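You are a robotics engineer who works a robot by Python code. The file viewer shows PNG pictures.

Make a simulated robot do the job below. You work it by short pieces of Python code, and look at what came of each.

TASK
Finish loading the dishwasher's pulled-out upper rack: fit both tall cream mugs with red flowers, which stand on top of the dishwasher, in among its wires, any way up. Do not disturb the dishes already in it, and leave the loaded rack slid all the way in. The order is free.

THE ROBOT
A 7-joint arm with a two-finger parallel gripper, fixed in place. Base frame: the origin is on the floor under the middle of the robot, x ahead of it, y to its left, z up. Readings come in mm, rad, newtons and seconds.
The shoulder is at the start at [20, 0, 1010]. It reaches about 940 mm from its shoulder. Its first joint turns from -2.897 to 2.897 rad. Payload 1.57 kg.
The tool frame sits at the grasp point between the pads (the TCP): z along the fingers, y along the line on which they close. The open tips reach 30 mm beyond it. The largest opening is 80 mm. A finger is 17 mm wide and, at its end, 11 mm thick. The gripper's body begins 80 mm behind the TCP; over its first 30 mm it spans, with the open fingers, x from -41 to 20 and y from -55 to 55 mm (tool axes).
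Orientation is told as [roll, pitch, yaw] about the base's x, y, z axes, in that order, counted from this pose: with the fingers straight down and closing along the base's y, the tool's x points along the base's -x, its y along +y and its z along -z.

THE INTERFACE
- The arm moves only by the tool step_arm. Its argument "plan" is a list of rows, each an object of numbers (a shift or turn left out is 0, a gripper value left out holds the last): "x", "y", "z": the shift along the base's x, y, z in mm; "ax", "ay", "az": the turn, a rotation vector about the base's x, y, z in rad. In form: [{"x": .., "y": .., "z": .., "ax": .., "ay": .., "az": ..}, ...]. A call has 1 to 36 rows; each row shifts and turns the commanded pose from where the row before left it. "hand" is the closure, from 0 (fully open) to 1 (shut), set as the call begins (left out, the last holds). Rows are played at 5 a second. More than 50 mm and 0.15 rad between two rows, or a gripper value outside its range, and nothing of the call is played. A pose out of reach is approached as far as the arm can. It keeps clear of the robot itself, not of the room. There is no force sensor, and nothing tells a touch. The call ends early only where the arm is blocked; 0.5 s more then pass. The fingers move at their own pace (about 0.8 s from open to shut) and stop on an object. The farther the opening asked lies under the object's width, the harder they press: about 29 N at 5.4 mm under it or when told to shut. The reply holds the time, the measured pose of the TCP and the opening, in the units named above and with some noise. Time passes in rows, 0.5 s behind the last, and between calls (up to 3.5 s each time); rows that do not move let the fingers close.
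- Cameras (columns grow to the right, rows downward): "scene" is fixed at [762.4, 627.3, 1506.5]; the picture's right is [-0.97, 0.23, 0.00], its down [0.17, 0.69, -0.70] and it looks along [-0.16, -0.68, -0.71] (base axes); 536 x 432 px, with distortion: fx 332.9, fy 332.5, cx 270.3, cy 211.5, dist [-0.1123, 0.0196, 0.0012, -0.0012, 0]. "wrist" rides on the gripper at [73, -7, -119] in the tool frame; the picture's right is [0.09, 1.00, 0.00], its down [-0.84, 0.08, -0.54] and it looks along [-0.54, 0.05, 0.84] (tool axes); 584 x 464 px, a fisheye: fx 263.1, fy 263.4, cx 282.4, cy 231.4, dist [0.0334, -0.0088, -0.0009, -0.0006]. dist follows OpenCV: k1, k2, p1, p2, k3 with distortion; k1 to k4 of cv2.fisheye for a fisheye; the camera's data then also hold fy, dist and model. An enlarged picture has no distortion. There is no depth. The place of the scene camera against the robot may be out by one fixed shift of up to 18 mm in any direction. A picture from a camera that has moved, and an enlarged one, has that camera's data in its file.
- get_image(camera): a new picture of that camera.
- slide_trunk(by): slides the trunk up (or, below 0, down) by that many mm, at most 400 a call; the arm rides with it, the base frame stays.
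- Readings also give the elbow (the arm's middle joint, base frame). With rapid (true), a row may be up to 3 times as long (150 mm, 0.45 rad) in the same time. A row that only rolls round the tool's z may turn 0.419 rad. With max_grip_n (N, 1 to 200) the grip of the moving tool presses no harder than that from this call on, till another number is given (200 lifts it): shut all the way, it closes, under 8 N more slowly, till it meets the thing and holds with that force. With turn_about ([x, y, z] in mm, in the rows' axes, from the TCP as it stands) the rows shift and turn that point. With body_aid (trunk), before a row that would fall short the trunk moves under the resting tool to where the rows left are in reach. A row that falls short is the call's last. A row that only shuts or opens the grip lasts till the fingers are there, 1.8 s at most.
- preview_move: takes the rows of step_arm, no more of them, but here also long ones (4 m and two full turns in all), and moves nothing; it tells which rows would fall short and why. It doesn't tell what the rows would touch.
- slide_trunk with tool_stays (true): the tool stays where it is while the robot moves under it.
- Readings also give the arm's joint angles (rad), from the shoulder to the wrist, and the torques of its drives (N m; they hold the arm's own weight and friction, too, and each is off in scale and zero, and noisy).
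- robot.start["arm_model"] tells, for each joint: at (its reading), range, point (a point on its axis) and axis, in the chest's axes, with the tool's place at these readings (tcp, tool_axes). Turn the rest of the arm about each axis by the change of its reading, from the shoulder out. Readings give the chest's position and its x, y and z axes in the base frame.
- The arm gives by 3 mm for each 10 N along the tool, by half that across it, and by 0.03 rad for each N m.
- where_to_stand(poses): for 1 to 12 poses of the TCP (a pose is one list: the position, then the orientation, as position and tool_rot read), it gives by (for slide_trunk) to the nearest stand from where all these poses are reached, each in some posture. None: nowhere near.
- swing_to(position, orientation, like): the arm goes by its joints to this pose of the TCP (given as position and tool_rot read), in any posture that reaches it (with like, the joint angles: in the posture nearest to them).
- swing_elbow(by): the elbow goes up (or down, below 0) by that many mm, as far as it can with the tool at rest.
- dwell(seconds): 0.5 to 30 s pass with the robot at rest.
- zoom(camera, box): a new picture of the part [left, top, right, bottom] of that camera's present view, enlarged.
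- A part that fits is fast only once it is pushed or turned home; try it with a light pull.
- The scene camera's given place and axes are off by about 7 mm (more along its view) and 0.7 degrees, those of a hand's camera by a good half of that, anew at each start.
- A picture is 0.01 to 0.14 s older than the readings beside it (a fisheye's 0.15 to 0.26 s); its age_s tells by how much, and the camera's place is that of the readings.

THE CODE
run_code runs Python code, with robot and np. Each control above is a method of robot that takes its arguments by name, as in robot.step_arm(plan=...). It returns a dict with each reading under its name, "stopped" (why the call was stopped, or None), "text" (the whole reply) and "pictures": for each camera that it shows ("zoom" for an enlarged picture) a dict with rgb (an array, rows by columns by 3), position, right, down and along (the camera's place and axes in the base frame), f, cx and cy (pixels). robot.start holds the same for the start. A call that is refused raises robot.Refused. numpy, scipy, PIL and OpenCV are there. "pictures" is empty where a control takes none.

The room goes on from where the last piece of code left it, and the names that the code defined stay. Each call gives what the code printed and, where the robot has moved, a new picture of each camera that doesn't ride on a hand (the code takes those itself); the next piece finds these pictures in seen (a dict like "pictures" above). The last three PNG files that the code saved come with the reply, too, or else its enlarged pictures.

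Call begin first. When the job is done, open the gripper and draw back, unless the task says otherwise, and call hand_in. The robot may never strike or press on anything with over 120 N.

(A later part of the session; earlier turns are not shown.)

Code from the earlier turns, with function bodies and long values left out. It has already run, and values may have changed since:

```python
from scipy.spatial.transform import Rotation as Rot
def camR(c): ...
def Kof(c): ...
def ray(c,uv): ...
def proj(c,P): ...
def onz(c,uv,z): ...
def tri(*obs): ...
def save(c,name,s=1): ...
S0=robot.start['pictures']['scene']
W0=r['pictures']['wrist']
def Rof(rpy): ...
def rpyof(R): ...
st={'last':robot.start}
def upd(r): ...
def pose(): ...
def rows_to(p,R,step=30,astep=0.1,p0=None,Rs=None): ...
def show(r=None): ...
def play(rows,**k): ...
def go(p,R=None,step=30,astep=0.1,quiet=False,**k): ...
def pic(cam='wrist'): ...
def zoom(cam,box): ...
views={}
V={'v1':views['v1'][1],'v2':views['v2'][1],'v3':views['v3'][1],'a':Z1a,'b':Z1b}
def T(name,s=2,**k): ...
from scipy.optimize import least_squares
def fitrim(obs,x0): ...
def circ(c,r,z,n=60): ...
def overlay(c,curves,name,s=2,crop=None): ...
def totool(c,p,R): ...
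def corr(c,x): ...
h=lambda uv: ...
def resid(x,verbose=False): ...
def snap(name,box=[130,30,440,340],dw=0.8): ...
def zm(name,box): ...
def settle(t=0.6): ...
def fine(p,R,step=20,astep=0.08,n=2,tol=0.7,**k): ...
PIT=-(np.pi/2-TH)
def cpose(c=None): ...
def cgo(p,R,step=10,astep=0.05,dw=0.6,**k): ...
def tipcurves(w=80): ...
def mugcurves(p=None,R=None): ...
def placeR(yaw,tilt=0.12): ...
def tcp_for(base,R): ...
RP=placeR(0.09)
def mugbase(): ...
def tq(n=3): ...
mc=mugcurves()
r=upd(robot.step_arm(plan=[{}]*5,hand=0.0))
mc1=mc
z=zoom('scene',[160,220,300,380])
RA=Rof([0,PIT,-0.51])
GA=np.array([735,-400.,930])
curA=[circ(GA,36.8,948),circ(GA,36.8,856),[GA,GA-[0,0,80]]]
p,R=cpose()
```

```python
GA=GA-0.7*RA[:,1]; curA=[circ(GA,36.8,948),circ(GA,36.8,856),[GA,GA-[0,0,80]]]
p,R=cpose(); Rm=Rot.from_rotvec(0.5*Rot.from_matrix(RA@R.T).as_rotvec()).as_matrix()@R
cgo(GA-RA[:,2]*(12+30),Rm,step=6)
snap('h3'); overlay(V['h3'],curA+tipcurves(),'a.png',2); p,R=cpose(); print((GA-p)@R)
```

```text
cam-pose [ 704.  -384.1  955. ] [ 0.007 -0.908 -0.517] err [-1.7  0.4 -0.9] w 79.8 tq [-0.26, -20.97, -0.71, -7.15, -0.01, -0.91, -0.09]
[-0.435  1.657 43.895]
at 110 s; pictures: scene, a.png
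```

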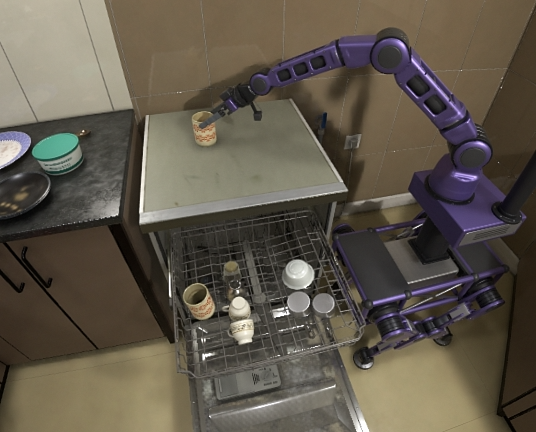

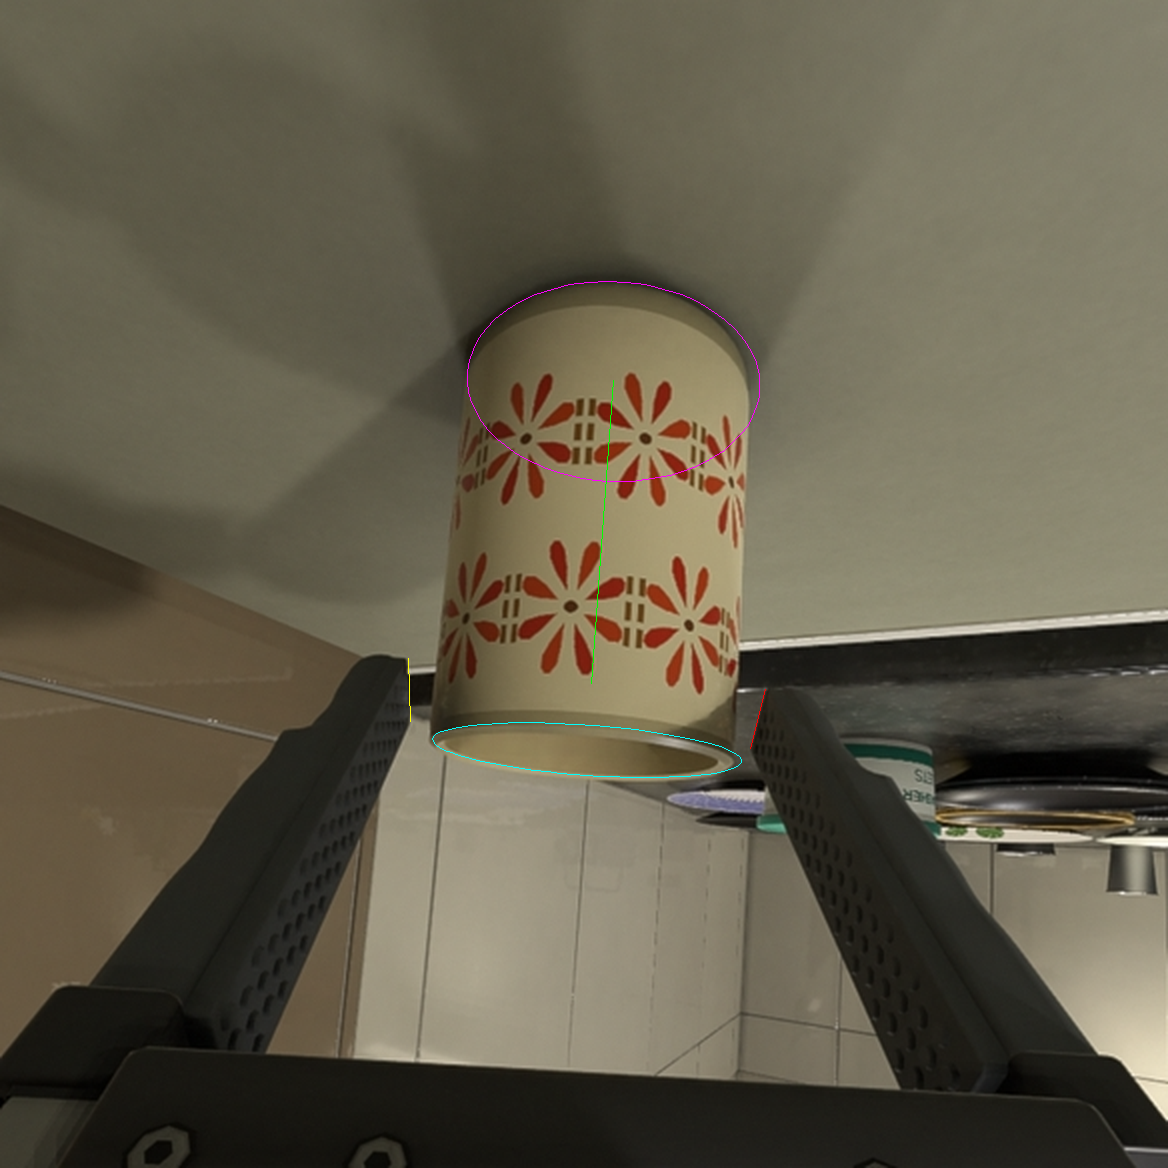

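```python
p,R=cpose()
p1=p+R[:,1]*1.0+R[:,2]*5
play(rows_to(p1,R,5,0.05,p,R)+rows_to(p1+R[:,2]*26,R,5,0.05,p1,R))
snap('h4'); overlay(V['h4'],curA+tipcurves(),'a.png',2); p,R=cpose(); m=(GA-p)@R; print(m)
```

```text
[ 0.01  -0.619 13.319]
at 113 s; pictures: scene, a.png
```

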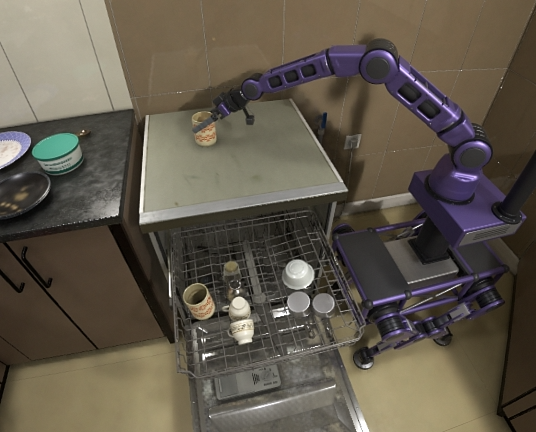

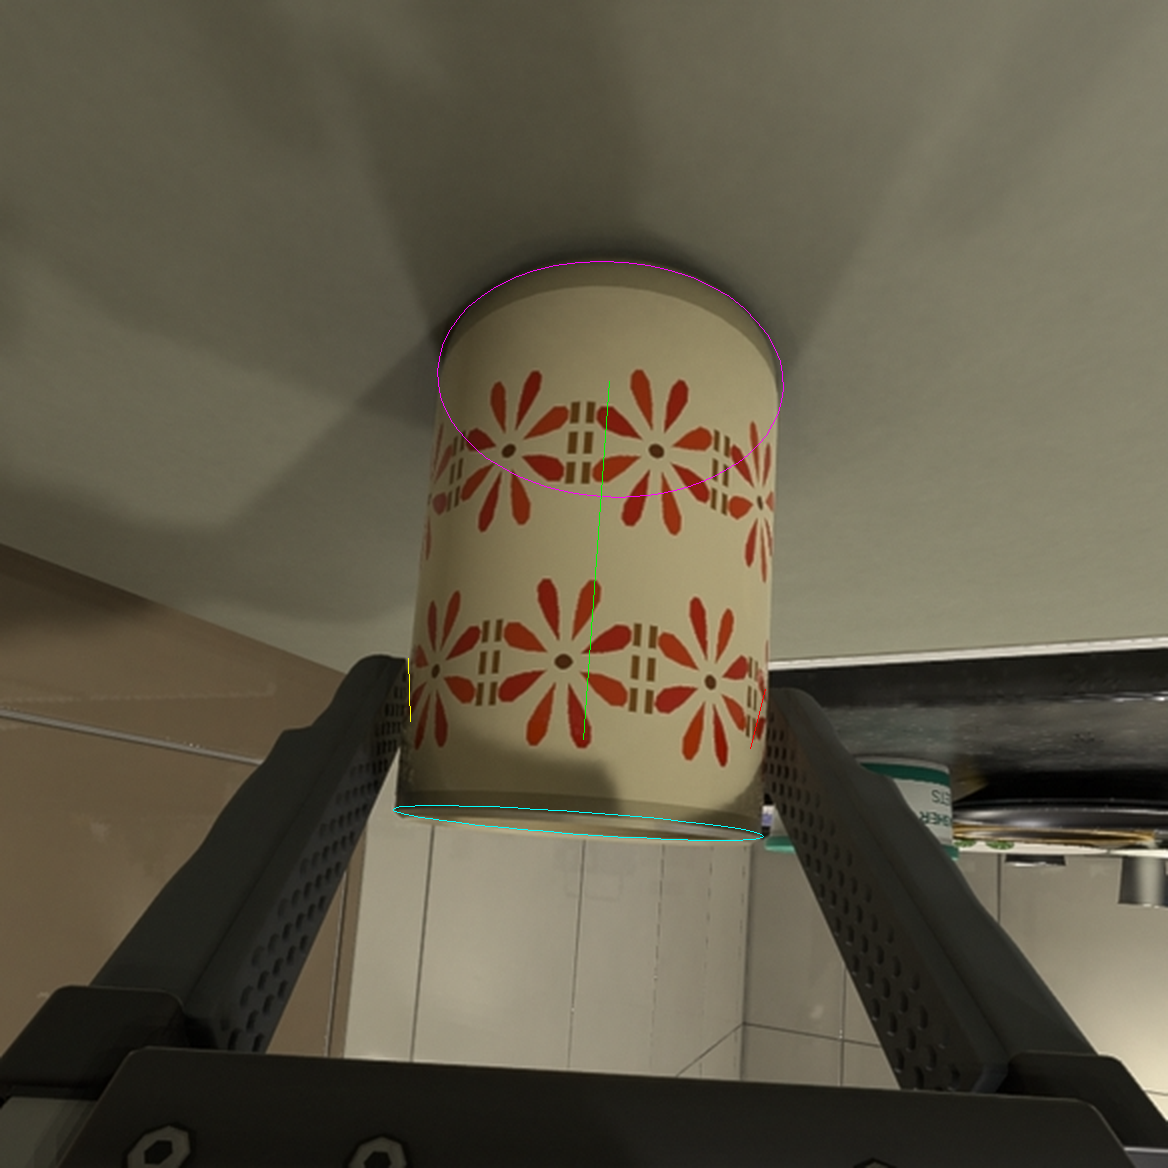

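```python
r=upd(robot.step_arm(plan=[{}]*6,hand=1.0,max_grip_n=30)); settle(); show()
pG,RG=cpose(); baseT=(np.array([GA[0],GA[1],850.])-pG)@RG; baseT[1]=0; MT=RG.T.copy()
play(rows_to(pG+[-5,3,60],RG,8,0.05,pG,RG)); snap('h6'); show()
overlay(V['h6'],mugcurves(),'a.png',2)
for y,yaw in [(219.3,0.26),(183,0.22)]:
    RP=placeR(yaw); print(y,tcp_for([826,y,550],RP),robot.preview_move(plan=rows_to(tcp_for([826,y,550],RP),RP))['text'])
```

```text
t 115.2 pos [725.2, -395.9, 938.0] rot [-0.002, -0.904, -0.507] w 72.5 stop None 
  q [0.483, 0.885, -0.054, 1.133, 0.143, 0.223, -0.113] tq [-0.55, -21.91, -0.76, -7.43, 0.01, -1.01, -0.11] elb [284.5, -141.1, 1191.6]
t 118.1 pos [721.2, -391.6, 995.2] rot [-0.004, -0.904, -0.506] w 72.5 stop None 
  q [0.466, 0.806, -0.08, 1.101, 0.136, 0.333, -0.093] tq [-0.34, -22.8, -0.95, -8.5, 0.06, -1.33, -0.07] elb [271.6, -128.0, 1219.9]
219.3 [826.609 216.527 638.942] every row is in reach
183 [826.507 180.631 638.955] every row is in reach
at 118 s; pictures: scene, a.png
```

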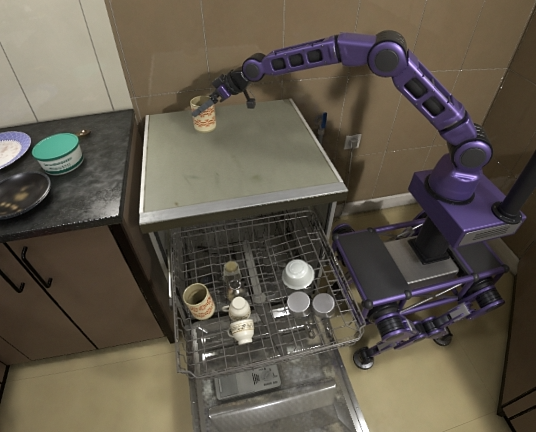

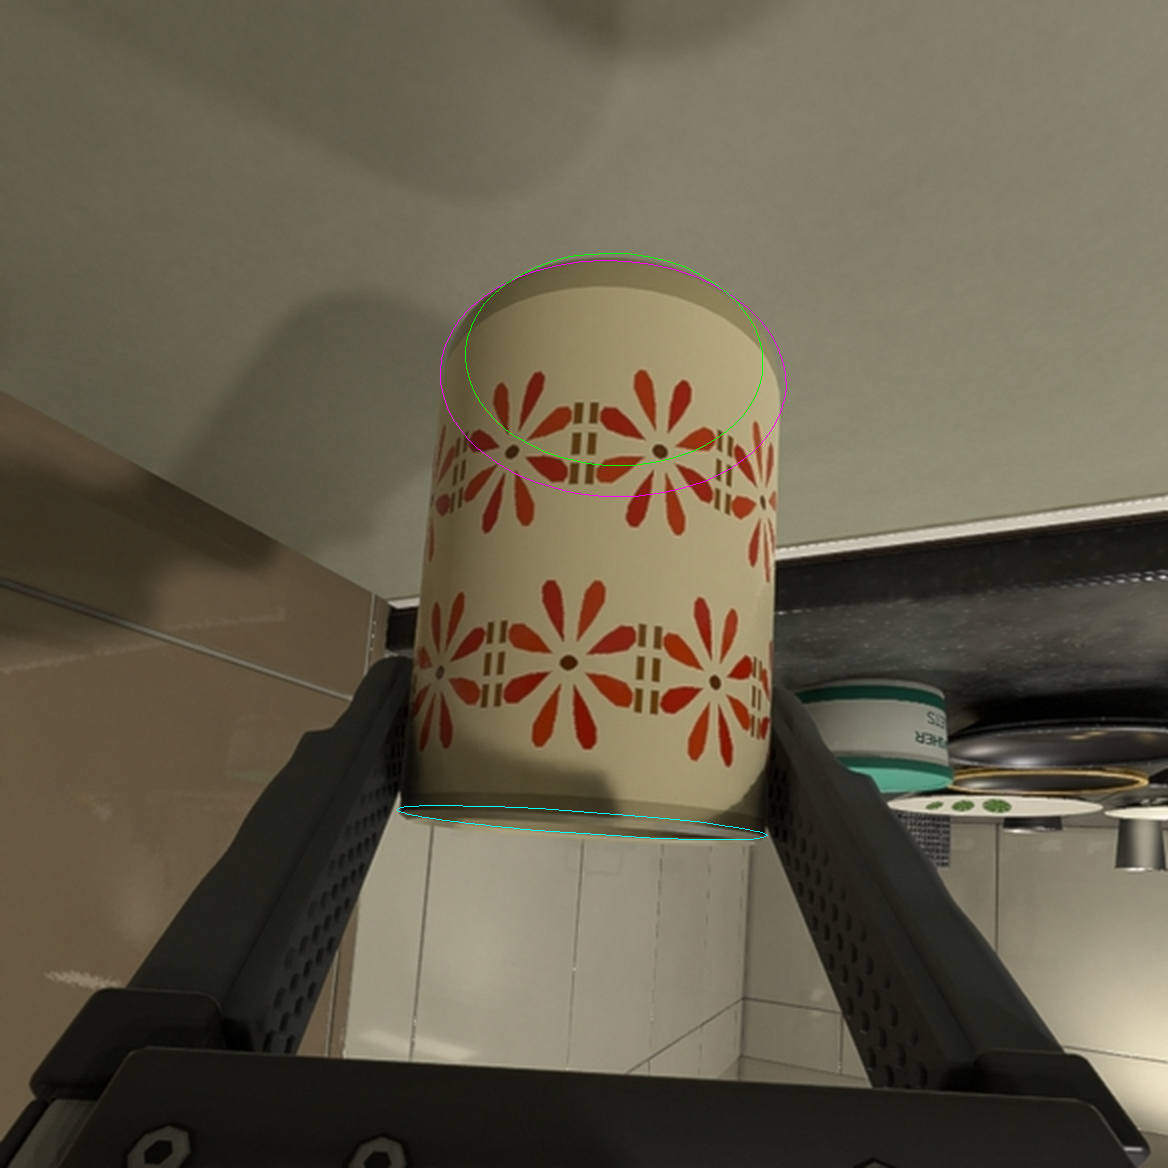

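```python
RP=placeR(0.24); tgt=np.array([826,219.3,558.])
cgo([770,-150,1000],placeR(-0.19,0.05),step=25,dw=0.5)
cgo([780,190,985],RP,step=25,dw=0.5)
print(st['last']['trunk travel left (down, up)'])
d=st['last']['trunk travel left (down, up)'][0]
if d<-3: r=upd(robot.slide_trunk(by=d,tool_stays=True)); print(r['chest position'])
cgo(tcp_for(tgt+[-5,0,130],RP),RP,step=20)
cgo(tcp_for(tgt+[0,0,45],RP),RP,step=10)
snap('q1'); show()
wires=[[[775,y,562],[888,y,549]] for y in (201,237.5)]
overlay(V['q1'],mugcurves()+wires+[circ(tgt,32,tgt[2])],'a.png',2)
z=zoom('scene',[160,220,300,380]); save(z,'b.png',2)
```

```text
cam-pose [ 768.1 -151.2  998.7] [-0.015 -0.852 -0.178] err [-1.9 -1.2 -1.3] w 72.5 tq [-0.51, -21.05, -1.01, -8.1, -0.01, -1.35, 0.01]
cam-pose [778.4 190.2 985.3] [ 0.04  -0.79   0.208] err [-1.6  0.2  0.3] w 72.5 tq [-0.38, -22.86, -0.33, -8.44, 0.03, -1.24, -0.07]
[-8.0, 107.0]
[0.1, -0.1, 986.1]
cam-pose [821.4 215.  774.1] [ 0.044 -0.78   0.212] err [-0.2 -1.7 -2.8] w 72.5 tq [-0.22, -26.09, -0.4, -8.16, 0.02, -1.27, -0.1]
cam-pose [826.5 216.7 691.6] [ 0.049 -0.79   0.208] err [-0.1 -0.1 -0.3] w 72.5 tq [-0.24, -26.62, -0.48, -7.65, 0.02, -1.26, -0.04]
t 132.2 pos [826.8, 217.3, 691.0] rot [0.047, -0.788, 0.208] w 72.5 stop None 
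  q [-0.255, 1.41, 0.016, 0.735, 0.01, 0.206, 0.012] tq [-0.24, -26.22, -0.45, -7.93, 0.02, -1.3, -0.11] elb [367.6, 91.6, 1007.5]
at 132 s; pictures: scene, a.png, b.png
```

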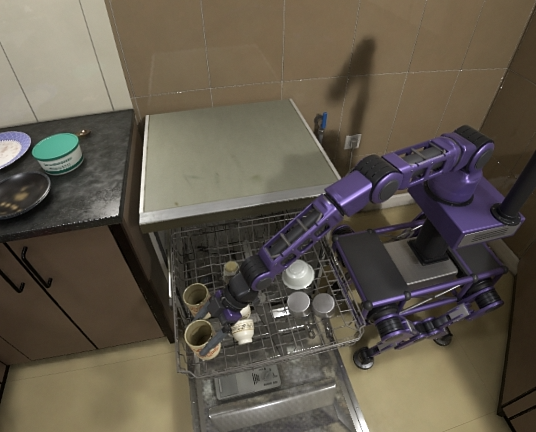

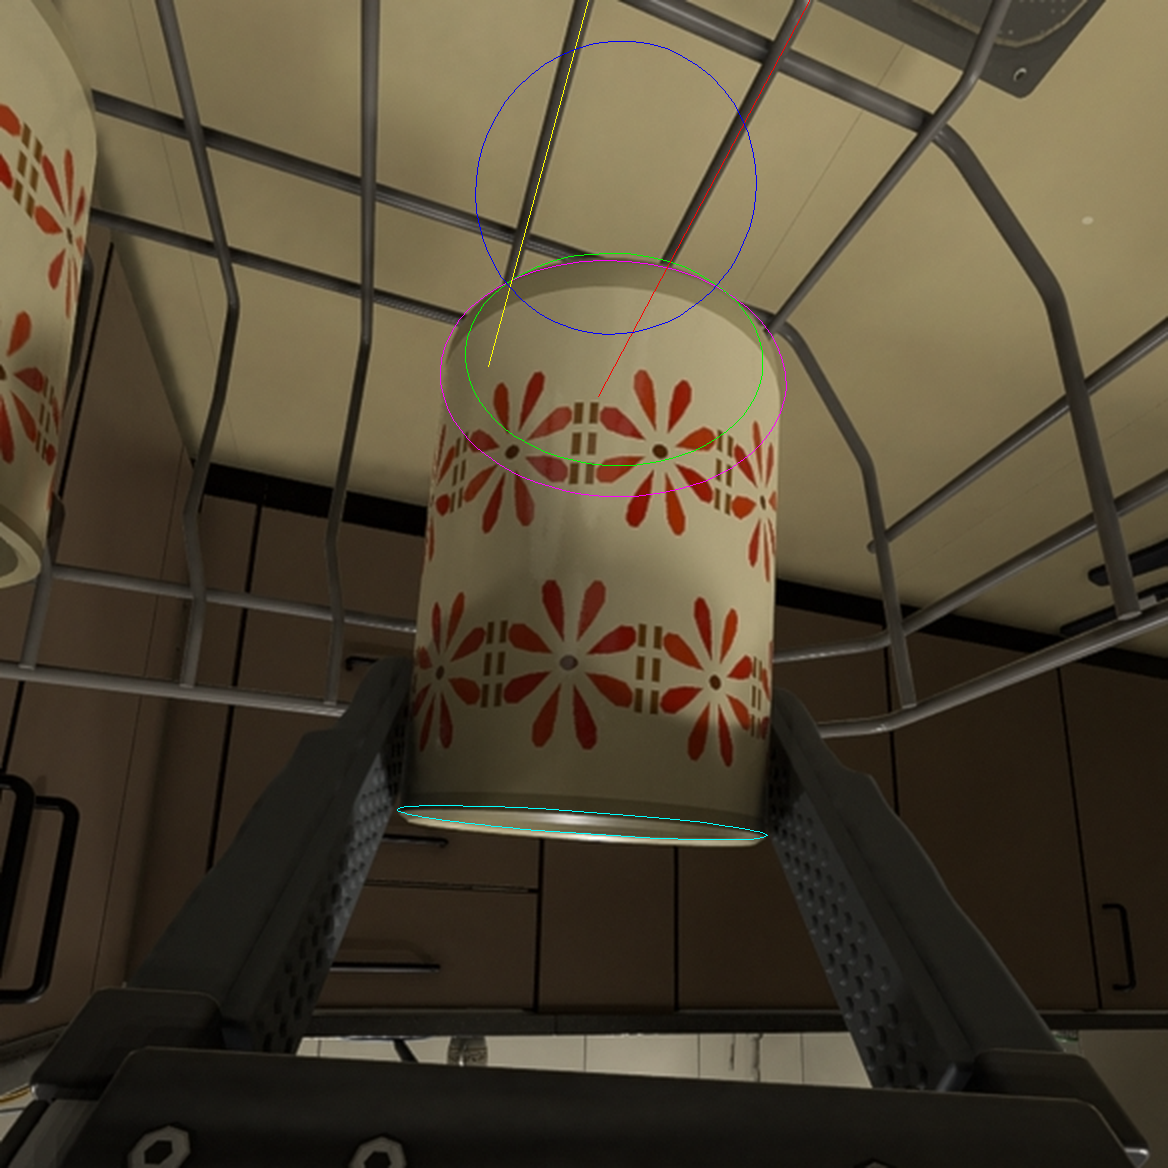

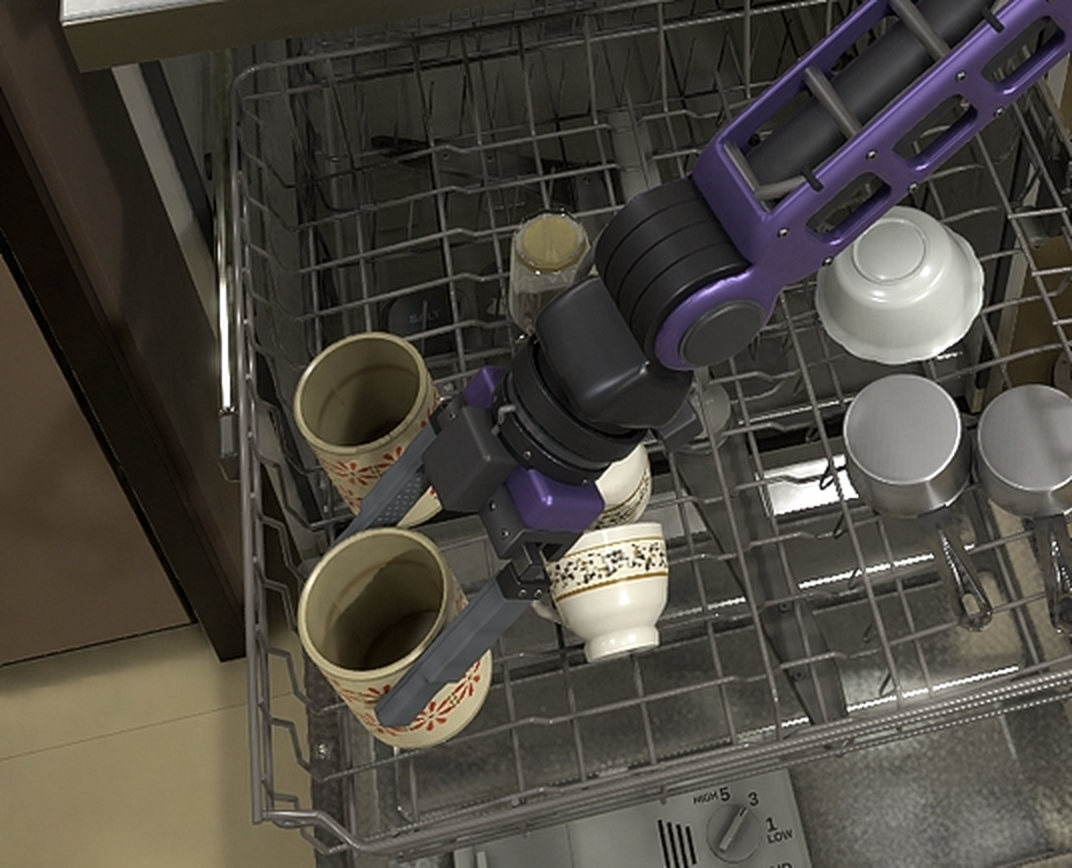

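```python
tgt[1]=218.8
cgo(tcp_for(tgt+[1,0,8],RP),RP,step=6)
b,ax=mugbase(); print(b,ax)
if abs(b[1]-tgt[1])>1: play([dict(y=tgt[1]-b[1])]); settle()
t0=tq(); print('ref',t0,mugbase())
for i in range(9):
    play([dict(z=-0.75)]*2); t=tq(2); b,ax=mugbase(); print(b.round(1),ax.round(3),(t-t0).round(2),st['last']['grip_width'])
    if t[5]-t0[5]>0.25: break
snap('q3'); mc2=mugcurves(); overlay(V['q3'],mc2+wires+[circ(tgt,32,tgt[2])],'a.png',2); show()
```

```text
cam-pose [826.5 217.  655.6] [ 0.038 -0.788  0.218] err [-1.   0.7  0.7] w 72.5 tq [-0.15, -26.49, -0.56, -7.86, 0.0, -1.22, -0.08]
[826.185 219.325 566.669] [0.117 0.003 0.993]
ref [ -0.353 -26.233  -0.473  -7.913   0.02   -1.23   -0.087] (array([826.183, 219.331, 566.669]), array([0.117, 0.003, 0.993]))
[827.7 219.4 564.7] [0.12  0.001 0.993] [ 0.16 -0.16 -0.05  0.02 -0.02  0.01  0.01] 72.5
[827.7 219.5 564.5] [0.12  0.002 0.993] [ 0.11 -0.03 -0.06  0.01 -0.02  0.   -0.  ] 72.5
[827.6 219.9 561.2] [0.119 0.003 0.993] [ 0.04 -0.14 -0.03  0.04  0.   -0.02  0.01] 72.5
[828.1 219.5 561.7] [0.121 0.001 0.993] [ 0.12 -0.09 -0.04  0.24  0.    0.   -0.  ] 72.5
[827.6 220.4 560.3] [0.12  0.    0.993] [-0.    0.04 -0.17 -0.01 -0.01  0.   -0.  ] 72.5
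[828.7 220.2 559. ] [0.117 0.    0.993] [-0.2   1.82  0.06  1.55  0.01  0.43  0.04] 72.5
t 147.0 pos [828.5, 218.7, 645.6] rot [0.037, -0.789, 0.209] w 72.5 stop None 
  q [-0.267, 1.557, -0.012, 0.564, 0.012, 0.234, 0.04] tq [-0.67, -23.67, -0.29, -6.19, 0.05, -0.62, -0.07] elb [367.9, 93.9, 955.1]
at 147 s; pictures: scene, a.png
```

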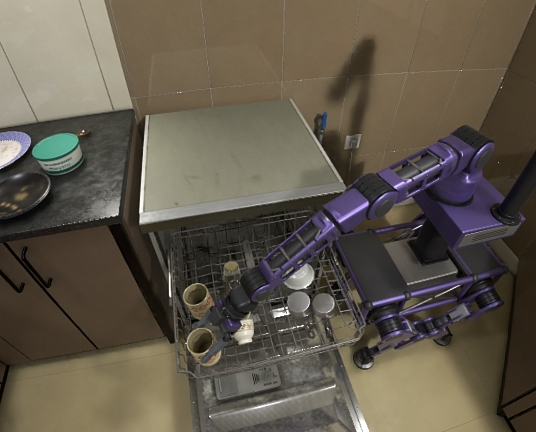

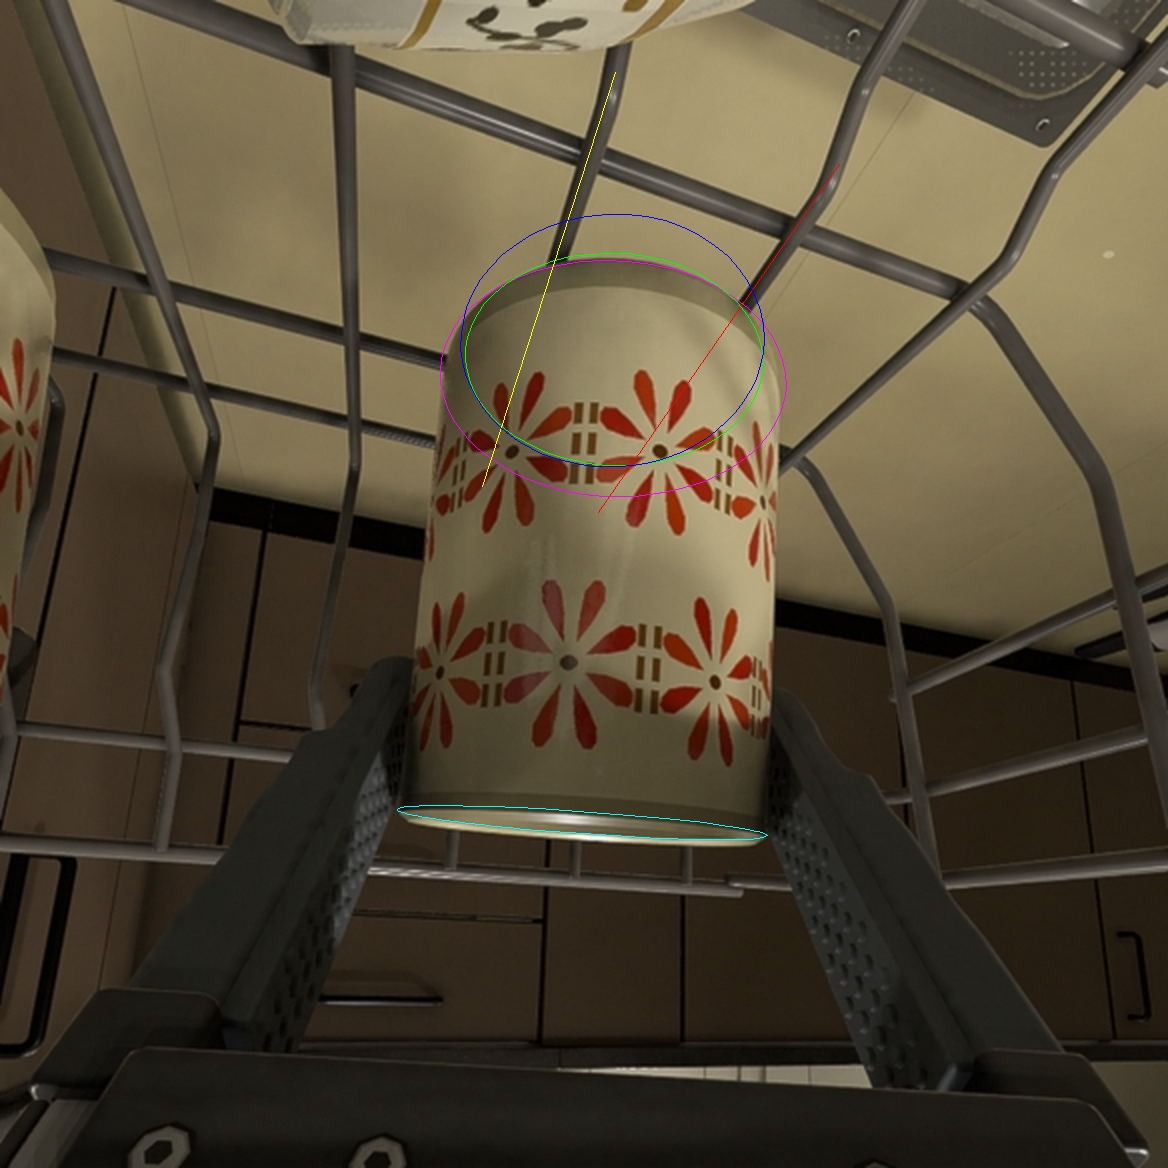

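```python
r=upd(robot.step_arm(plan=[{}]*5,hand=0.0)); show(r)
snap('q4',dw=1.0); overlay(V['q4'],mc2,'a.png',2); print(cpose()[0])
```

```text
t 148.4 pos [828.3, 217.9, 644.8] rot [0.037, -0.789, 0.207] w 80.0 stop None 
  q [-0.267, 1.559, -0.012, 0.56, 0.012, 0.234, 0.04] tq [-0.3, -24.59, -0.48, -6.87, 0.02, -0.89, -0.05] elb [365.6, 96.0, 954.7]
[828.939 218.583 645.311]
at 149 s; pictures: scene, a.png
```

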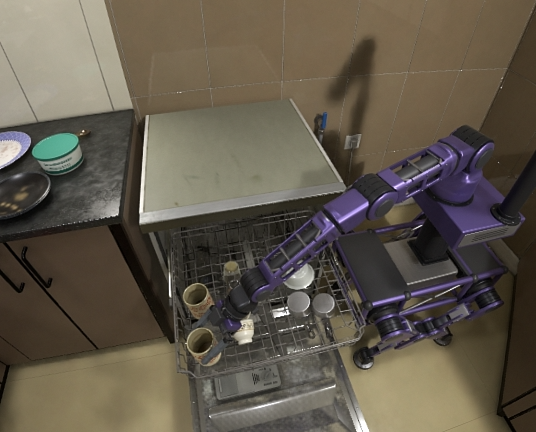

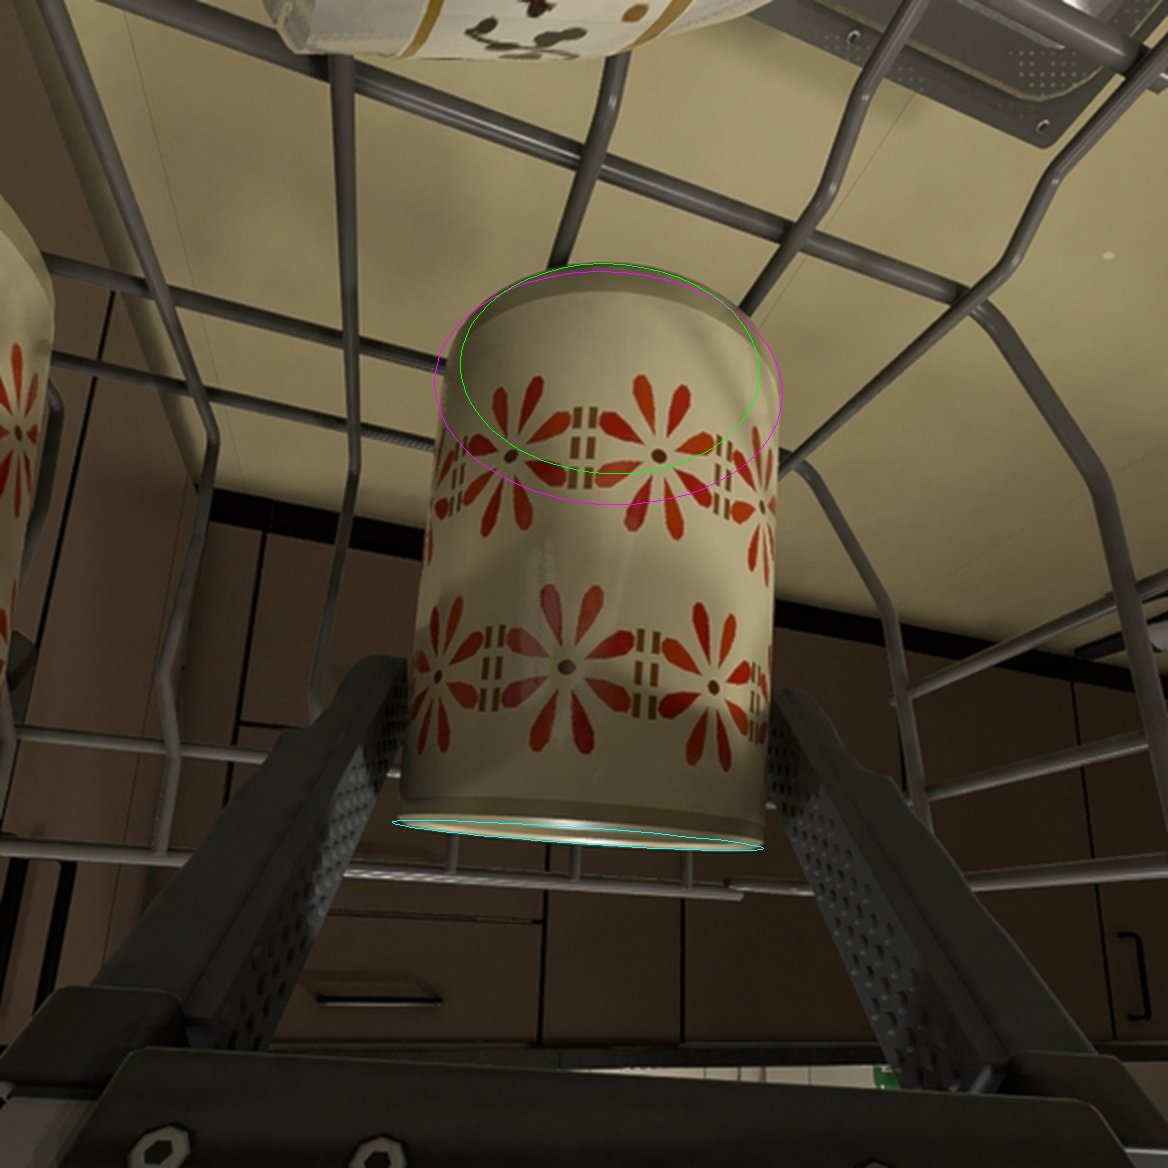

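```python
p,R=cpose()
play(rows_to(p-R[:,2]*30,R,4,0.05,p,R)+rows_to(p-R[:,2]*70,R,8,0.05,p-R[:,2]*30,R))
snap('q5'); overlay(V['q5'],mc1+mc2,'a.png',2)
cgo([720,200,820],RP,step=25)
ZREF=zoom('scene',[160,205,375,385]); 
P1=[540,370,790]; R1=Rof([0,-0.7,-0.9])
print(robot.preview_move(plan=rows_to(P1,R1))['text'])
```

```text
cam-pose [718.7 199.9 817.6] [ 0.045 -0.781  0.21 ] err [-1.3 -0.1 -2.4] w 80.0 tq [-0.22, -20.32, -0.52, -6.05, 0.01, -0.92, -0.07]
every row is in reach
at 155 s; pictures: scene, a.png
```

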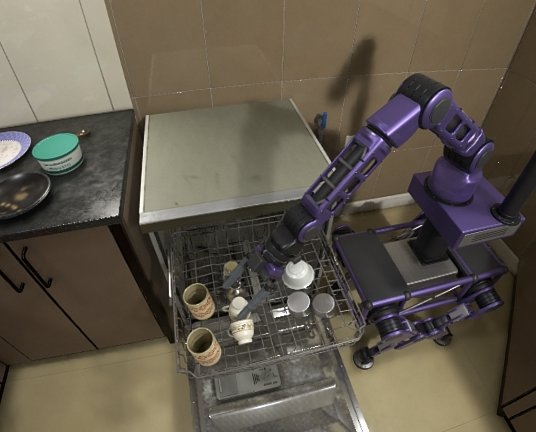

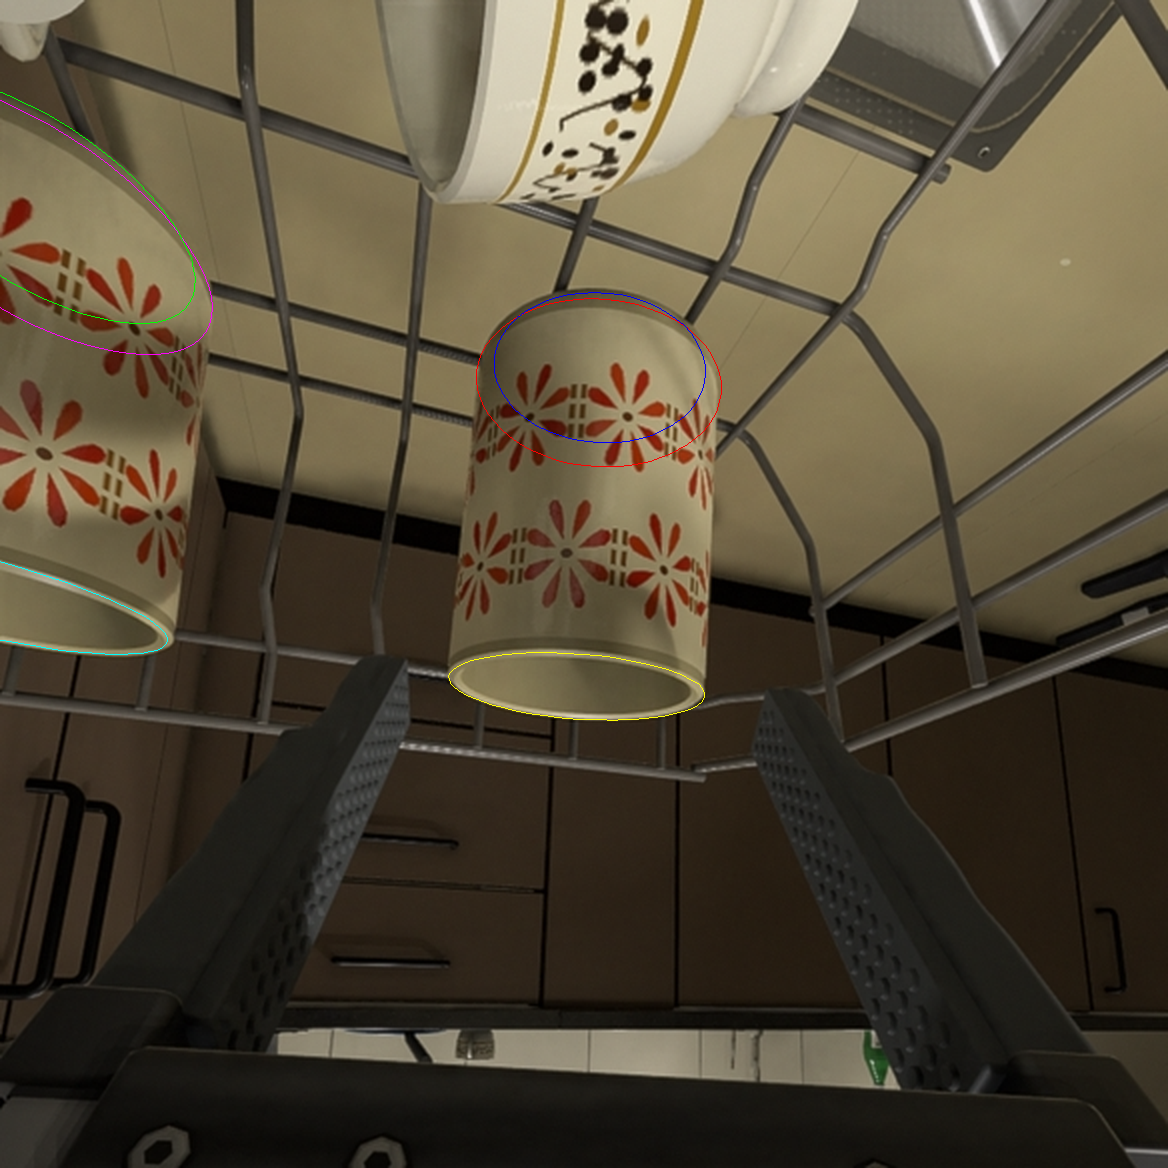

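```python
cgo([660,260,830],[0,-0.5,0.1],step=25,astep=0.08)
cgo(P1,R1,step=20,astep=0.08); snap('f1'); show()
save(V['f1'],'a.png',2)
P2=[500,350,720]; R2=Rof([0,-0.95,-1.0])
print(robot.preview_move(plan=rows_to(P2,R2))['text'])
save(views['f1'][0],'b.png',2)
```

```text
cam-pose [659.8 259.6 833.2] [-0.005 -0.503  0.109] err [-0.2 -0.4  3.2] w 80.0 tq [-0.2, -20.22, -2.5, -6.11, -0.03, -0.63, -0.12]
cam-pose [542.8 369.2 790.5] [ 0.002 -0.696 -0.907] err [ 2.8 -0.8  0.5] w 80.0 tq [-0.31, -21.84, -6.25, -3.56, -0.57, -0.11, -0.09]
t 161.7 pos [542.3, 369.6, 788.9] rot [0.0, -0.694, -0.906] w 80.0 stop None 
  q [-1.251, 1.283, -0.934, 1.059, 0.216, 1.127, 1.618] tq [-0.45, -21.25, -6.33, -3.73, -0.55, -0.06, -0.08] elb [158.3, 325.9, 1066.9]
every row is in reach
at 162 s; pictures: scene, a.png, b.png
```

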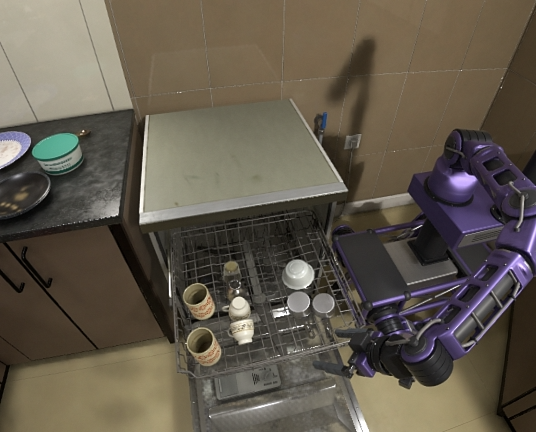

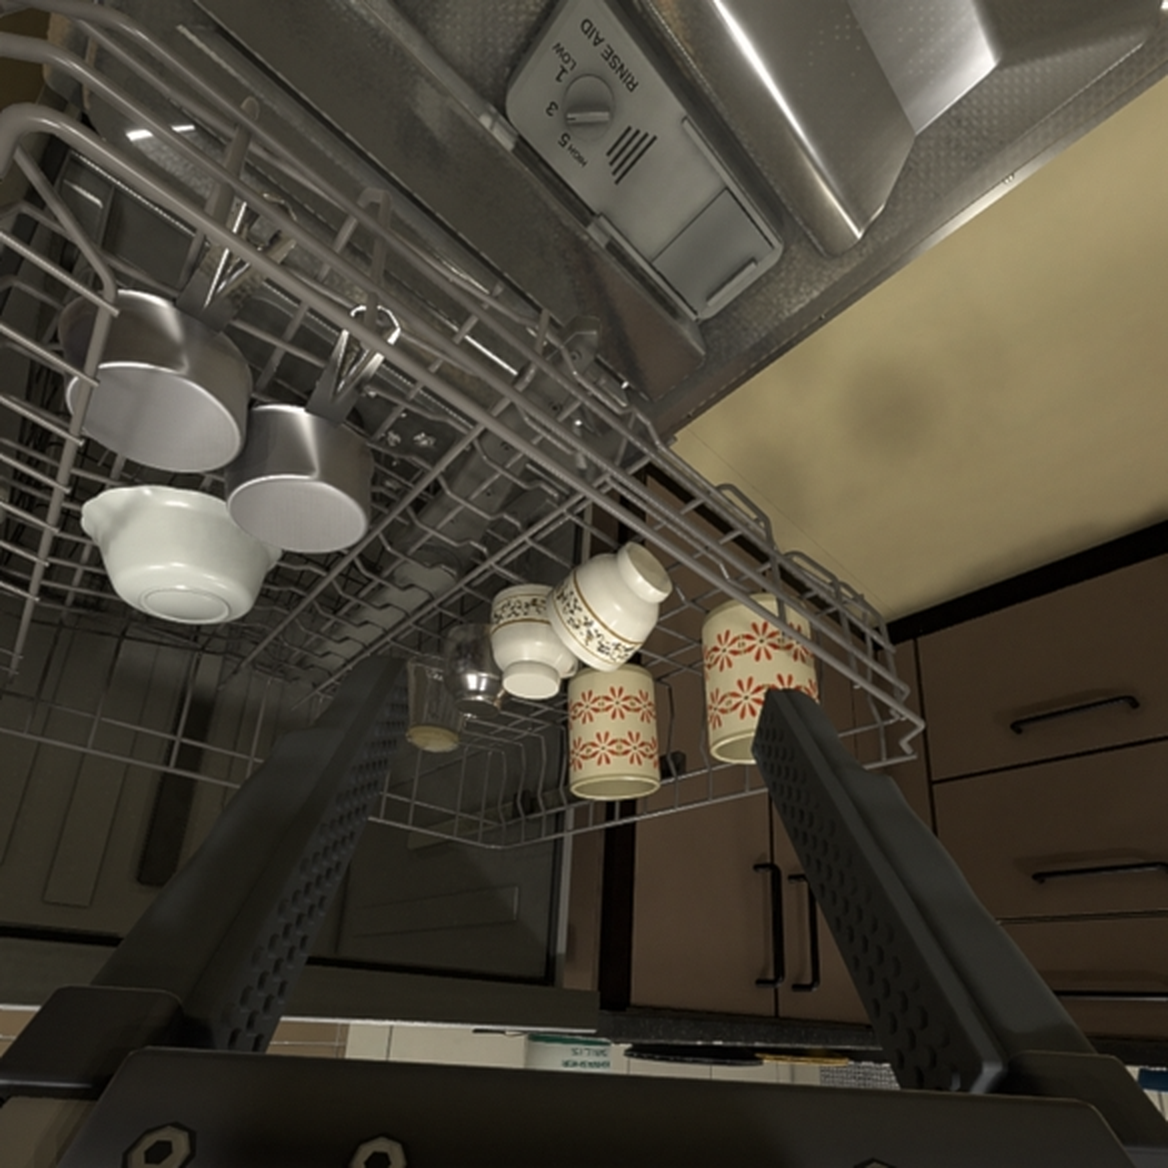

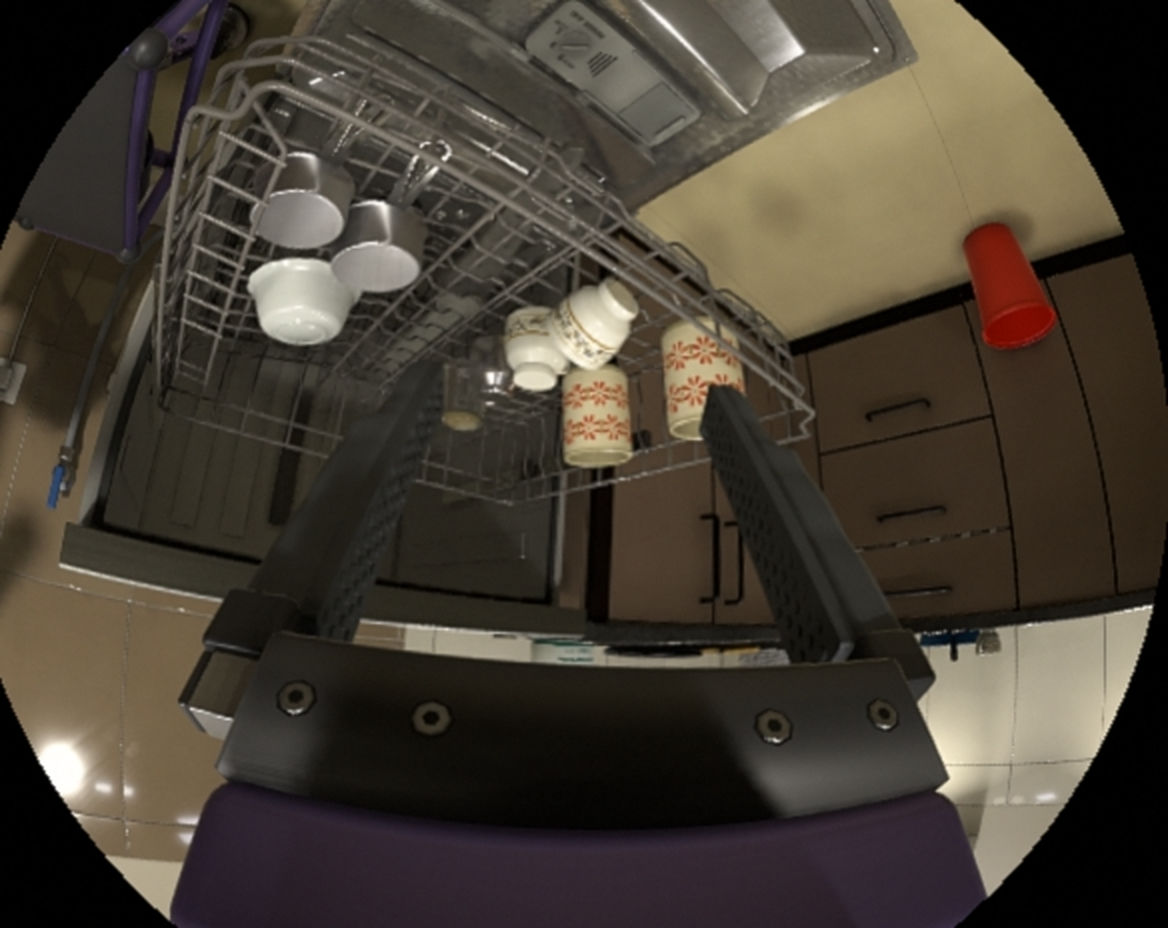

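```python
def fitline(obs,y0,z0):
    def f(x):
        res=[]
        for n,pts in obs.items():
            c=V[n]
            for uv in pts:
                d=ray(c,h(uv)); nrm=np.cross(d,[1,x[2],0]); nrm/=np.linalg.norm(nrm)
                res.append((np.array([600,x[0],x[1]])-c['position'])@nrm)
        return np.array(res+[x[2]*100])
    s=least_squares(f,[y0,z0,0]); print(s.x.round(3),f(s.x).round(1)); return s.x
rim=fitline({'f1':[(130,172),(300,290),(450,395),(600,497),(760,608)],'r2':[(1040,20),(965,235),(885,450),(830,590)],'r3':[(1003,20),(925,240),(850,470),(810,590)],'q4':[(1000,878),(1150,860)]},311,657)
print('curtain',tri((S0,(497,413)),(W0,(532,143))))
V['f1w']=views['f1'][0]; V['r3w']=views['r3'][0]
S1=seen['scene']
for nm,a,b in [('top near upper corner',(347,190),(60,565)),('top near lower',(347,198),(67,523)),('top far upper',(139,223),(585,640)),('top far lower',(141,232),(586,610))]:
    print(nm,tri((S1,a),(V['f1w'],h(b))))
overlay(V['f1'],[[[x,rim[0],rim[1]] for x in (430,600,860)],[[x,-55,850] for x in (350,600,950)],[[x,-55,810] for x in (350,600,950)]],'a.png',2)
def pushR(yaw,th): return Rof([0,-(np.pi/2-th),yaw])
for x,yaw,th in [(600,-0.9,0.35),(560,-1.0,0.35),(540,-1.1,0.3),(530,-1.2,0.3)]:
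    R=pushR(yaw,th); tip=np.array([x,335,rim[1]]); s0=tip-R[:,2]*30
    rows=rows_to(s0,R,50,0.15)+rows_to(s0-[0,470,0],R,50,0.15,s0,R)
    print(x,yaw,th,len(rows),robot.preview_move(plan=rows)['text'])
```

```text
[312.169 659.751   0.015] [-0.2 -0.2 -0.5  0.   0.1 -0.6  0.8  1.3  0.8  0.5 -0.7 -0.5 -0.7 -0.2 -0.9  1.5]
curtain (array([308.503, 594.514, 803.921]), array([12.433, 12.433]))
top near upper corner (array([360.509, -43.279, 846.976]), array([3.64, 3.64]))
top near lower (array([357.502, -43.182, 812.482]), array([0.86, 0.86]))
top far upper (array([965.95 , -52.503, 849.728]), array([5.997, 5.997]))
top far lower (array([971.595, -58.437, 808.346]), array([6.813, 6.813]))
600 -0.9 0.35 14 would fall short: row 4 (row 4: the arm is stretched; short by 5.0 mm and 0.017 rad; another posture of the arm reaches the last pose; with body_aid the robot looks for a place from which the rows are in reach)
560 -1.0 0.35 14 every row is in reach
540 -1.1 0.3 15 would fall short: row 5 (row 5: the arm is stretched; short by 21.0 mm and 0.105 rad; another posture of the arm reaches the last pose; with body_aid the robot looks for a place from which the rows are in reach)
530 -1.2 0.3 15 would fall short: row 4, 5 (row 4: the arm is stretched; short by 8.0 mm and 0.035 rad; another posture of the arm reaches the last pose; with body_aid the robot looks for a place from which the rows are in reach)
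at 162 s; pictures: scene, a.png
```

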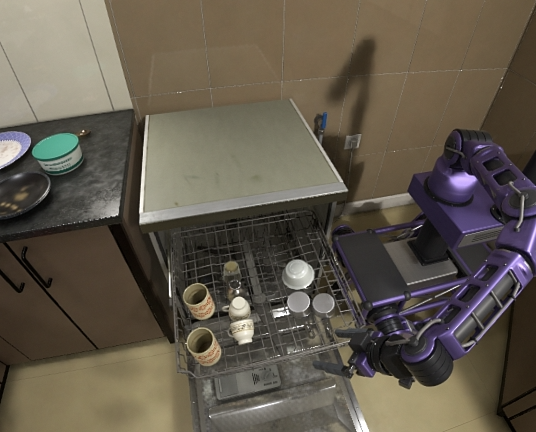

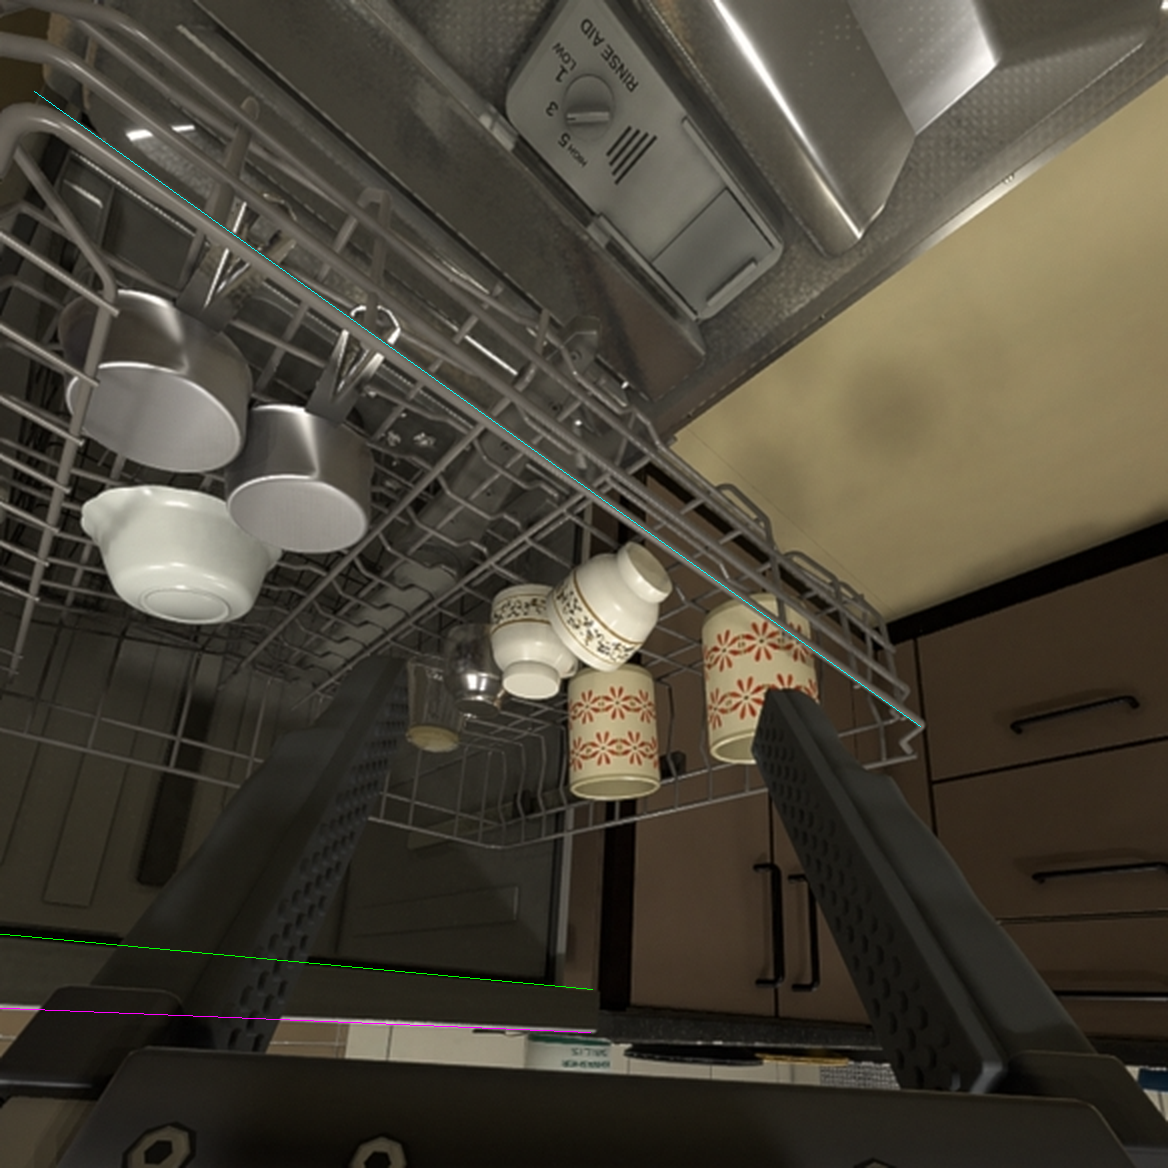

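```python
print('cabinet foot',onz(S0,(497,413),0),'rug',onz(W0,(532,143),0))
RU=pushR(-1.0,0.35); tip0=np.array([560,340,659.5])
upd(robot.step_arm(plan=[{}]*5,hand=1.0,max_grip_n=20))
cgo(tip0-RU[:,2]*30+[0,0,60],RU,step=15,astep=0.07); show()
cgo(tip0-RU[:,2]*30,RU,step=10); snap('u1'); show()
def tip():
    p,R=cpose(); return p+R[:,2]*30
print(tip())
overlay(V['u1'],[[[x,rim[0],rim[1]] for x in (470,600,860)]]+tipcurves(0),'a.png',2)
z=zoom('scene',[240,290,380,400]); save(z,'b.png',2)
```

```text
cabinet foot [-240.42   566.725    0.   ] rug [ 310.335 1611.319    0.   ]
cam-pose [544.2 362.6 728.6] [-0.01  -1.221 -0.991] err [-0.6 -1.2 -1.2] w 0.3 tq [-0.48, -23.3, -5.07, -1.66, -0.86, 0.26, -0.07]
t 167.9 pos [543.4, 363.8, 728.3] rot [-0.014, -1.221, -0.99] w 0.3 stop None 
  q [-1.168, 1.717, -1.108, 0.543, 0.028, 1.524, 1.932] tq [-0.48, -23.3, -5.07, -1.66, -0.86, 0.26, -0.07] elb [188.4, 314.2, 915.1]
cam-pose [541.7 364.5 681.2] [ 0.026 -1.222 -1.017] err [-3.1  0.8 11.4] w 0.3 tq [-0.35, -22.65, -2.6, -2.32, -0.84, 0.3, -0.1]
t 170.8 pos [541.6, 363.1, 679.2] rot [0.022, -1.221, -1.016] w 0.3 stop None 
  q [-0.984, 1.869, -1.093, 0.126, -0.012, 1.702, 2.012] tq [-0.29, -22.62, -2.6, -2.49, -0.88, 0.35, -0.07] elb [233.8, 265.4, 861.9]
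[557.17  340.9   671.001]
at 171 s; pictures: scene, a.png, b.png
```

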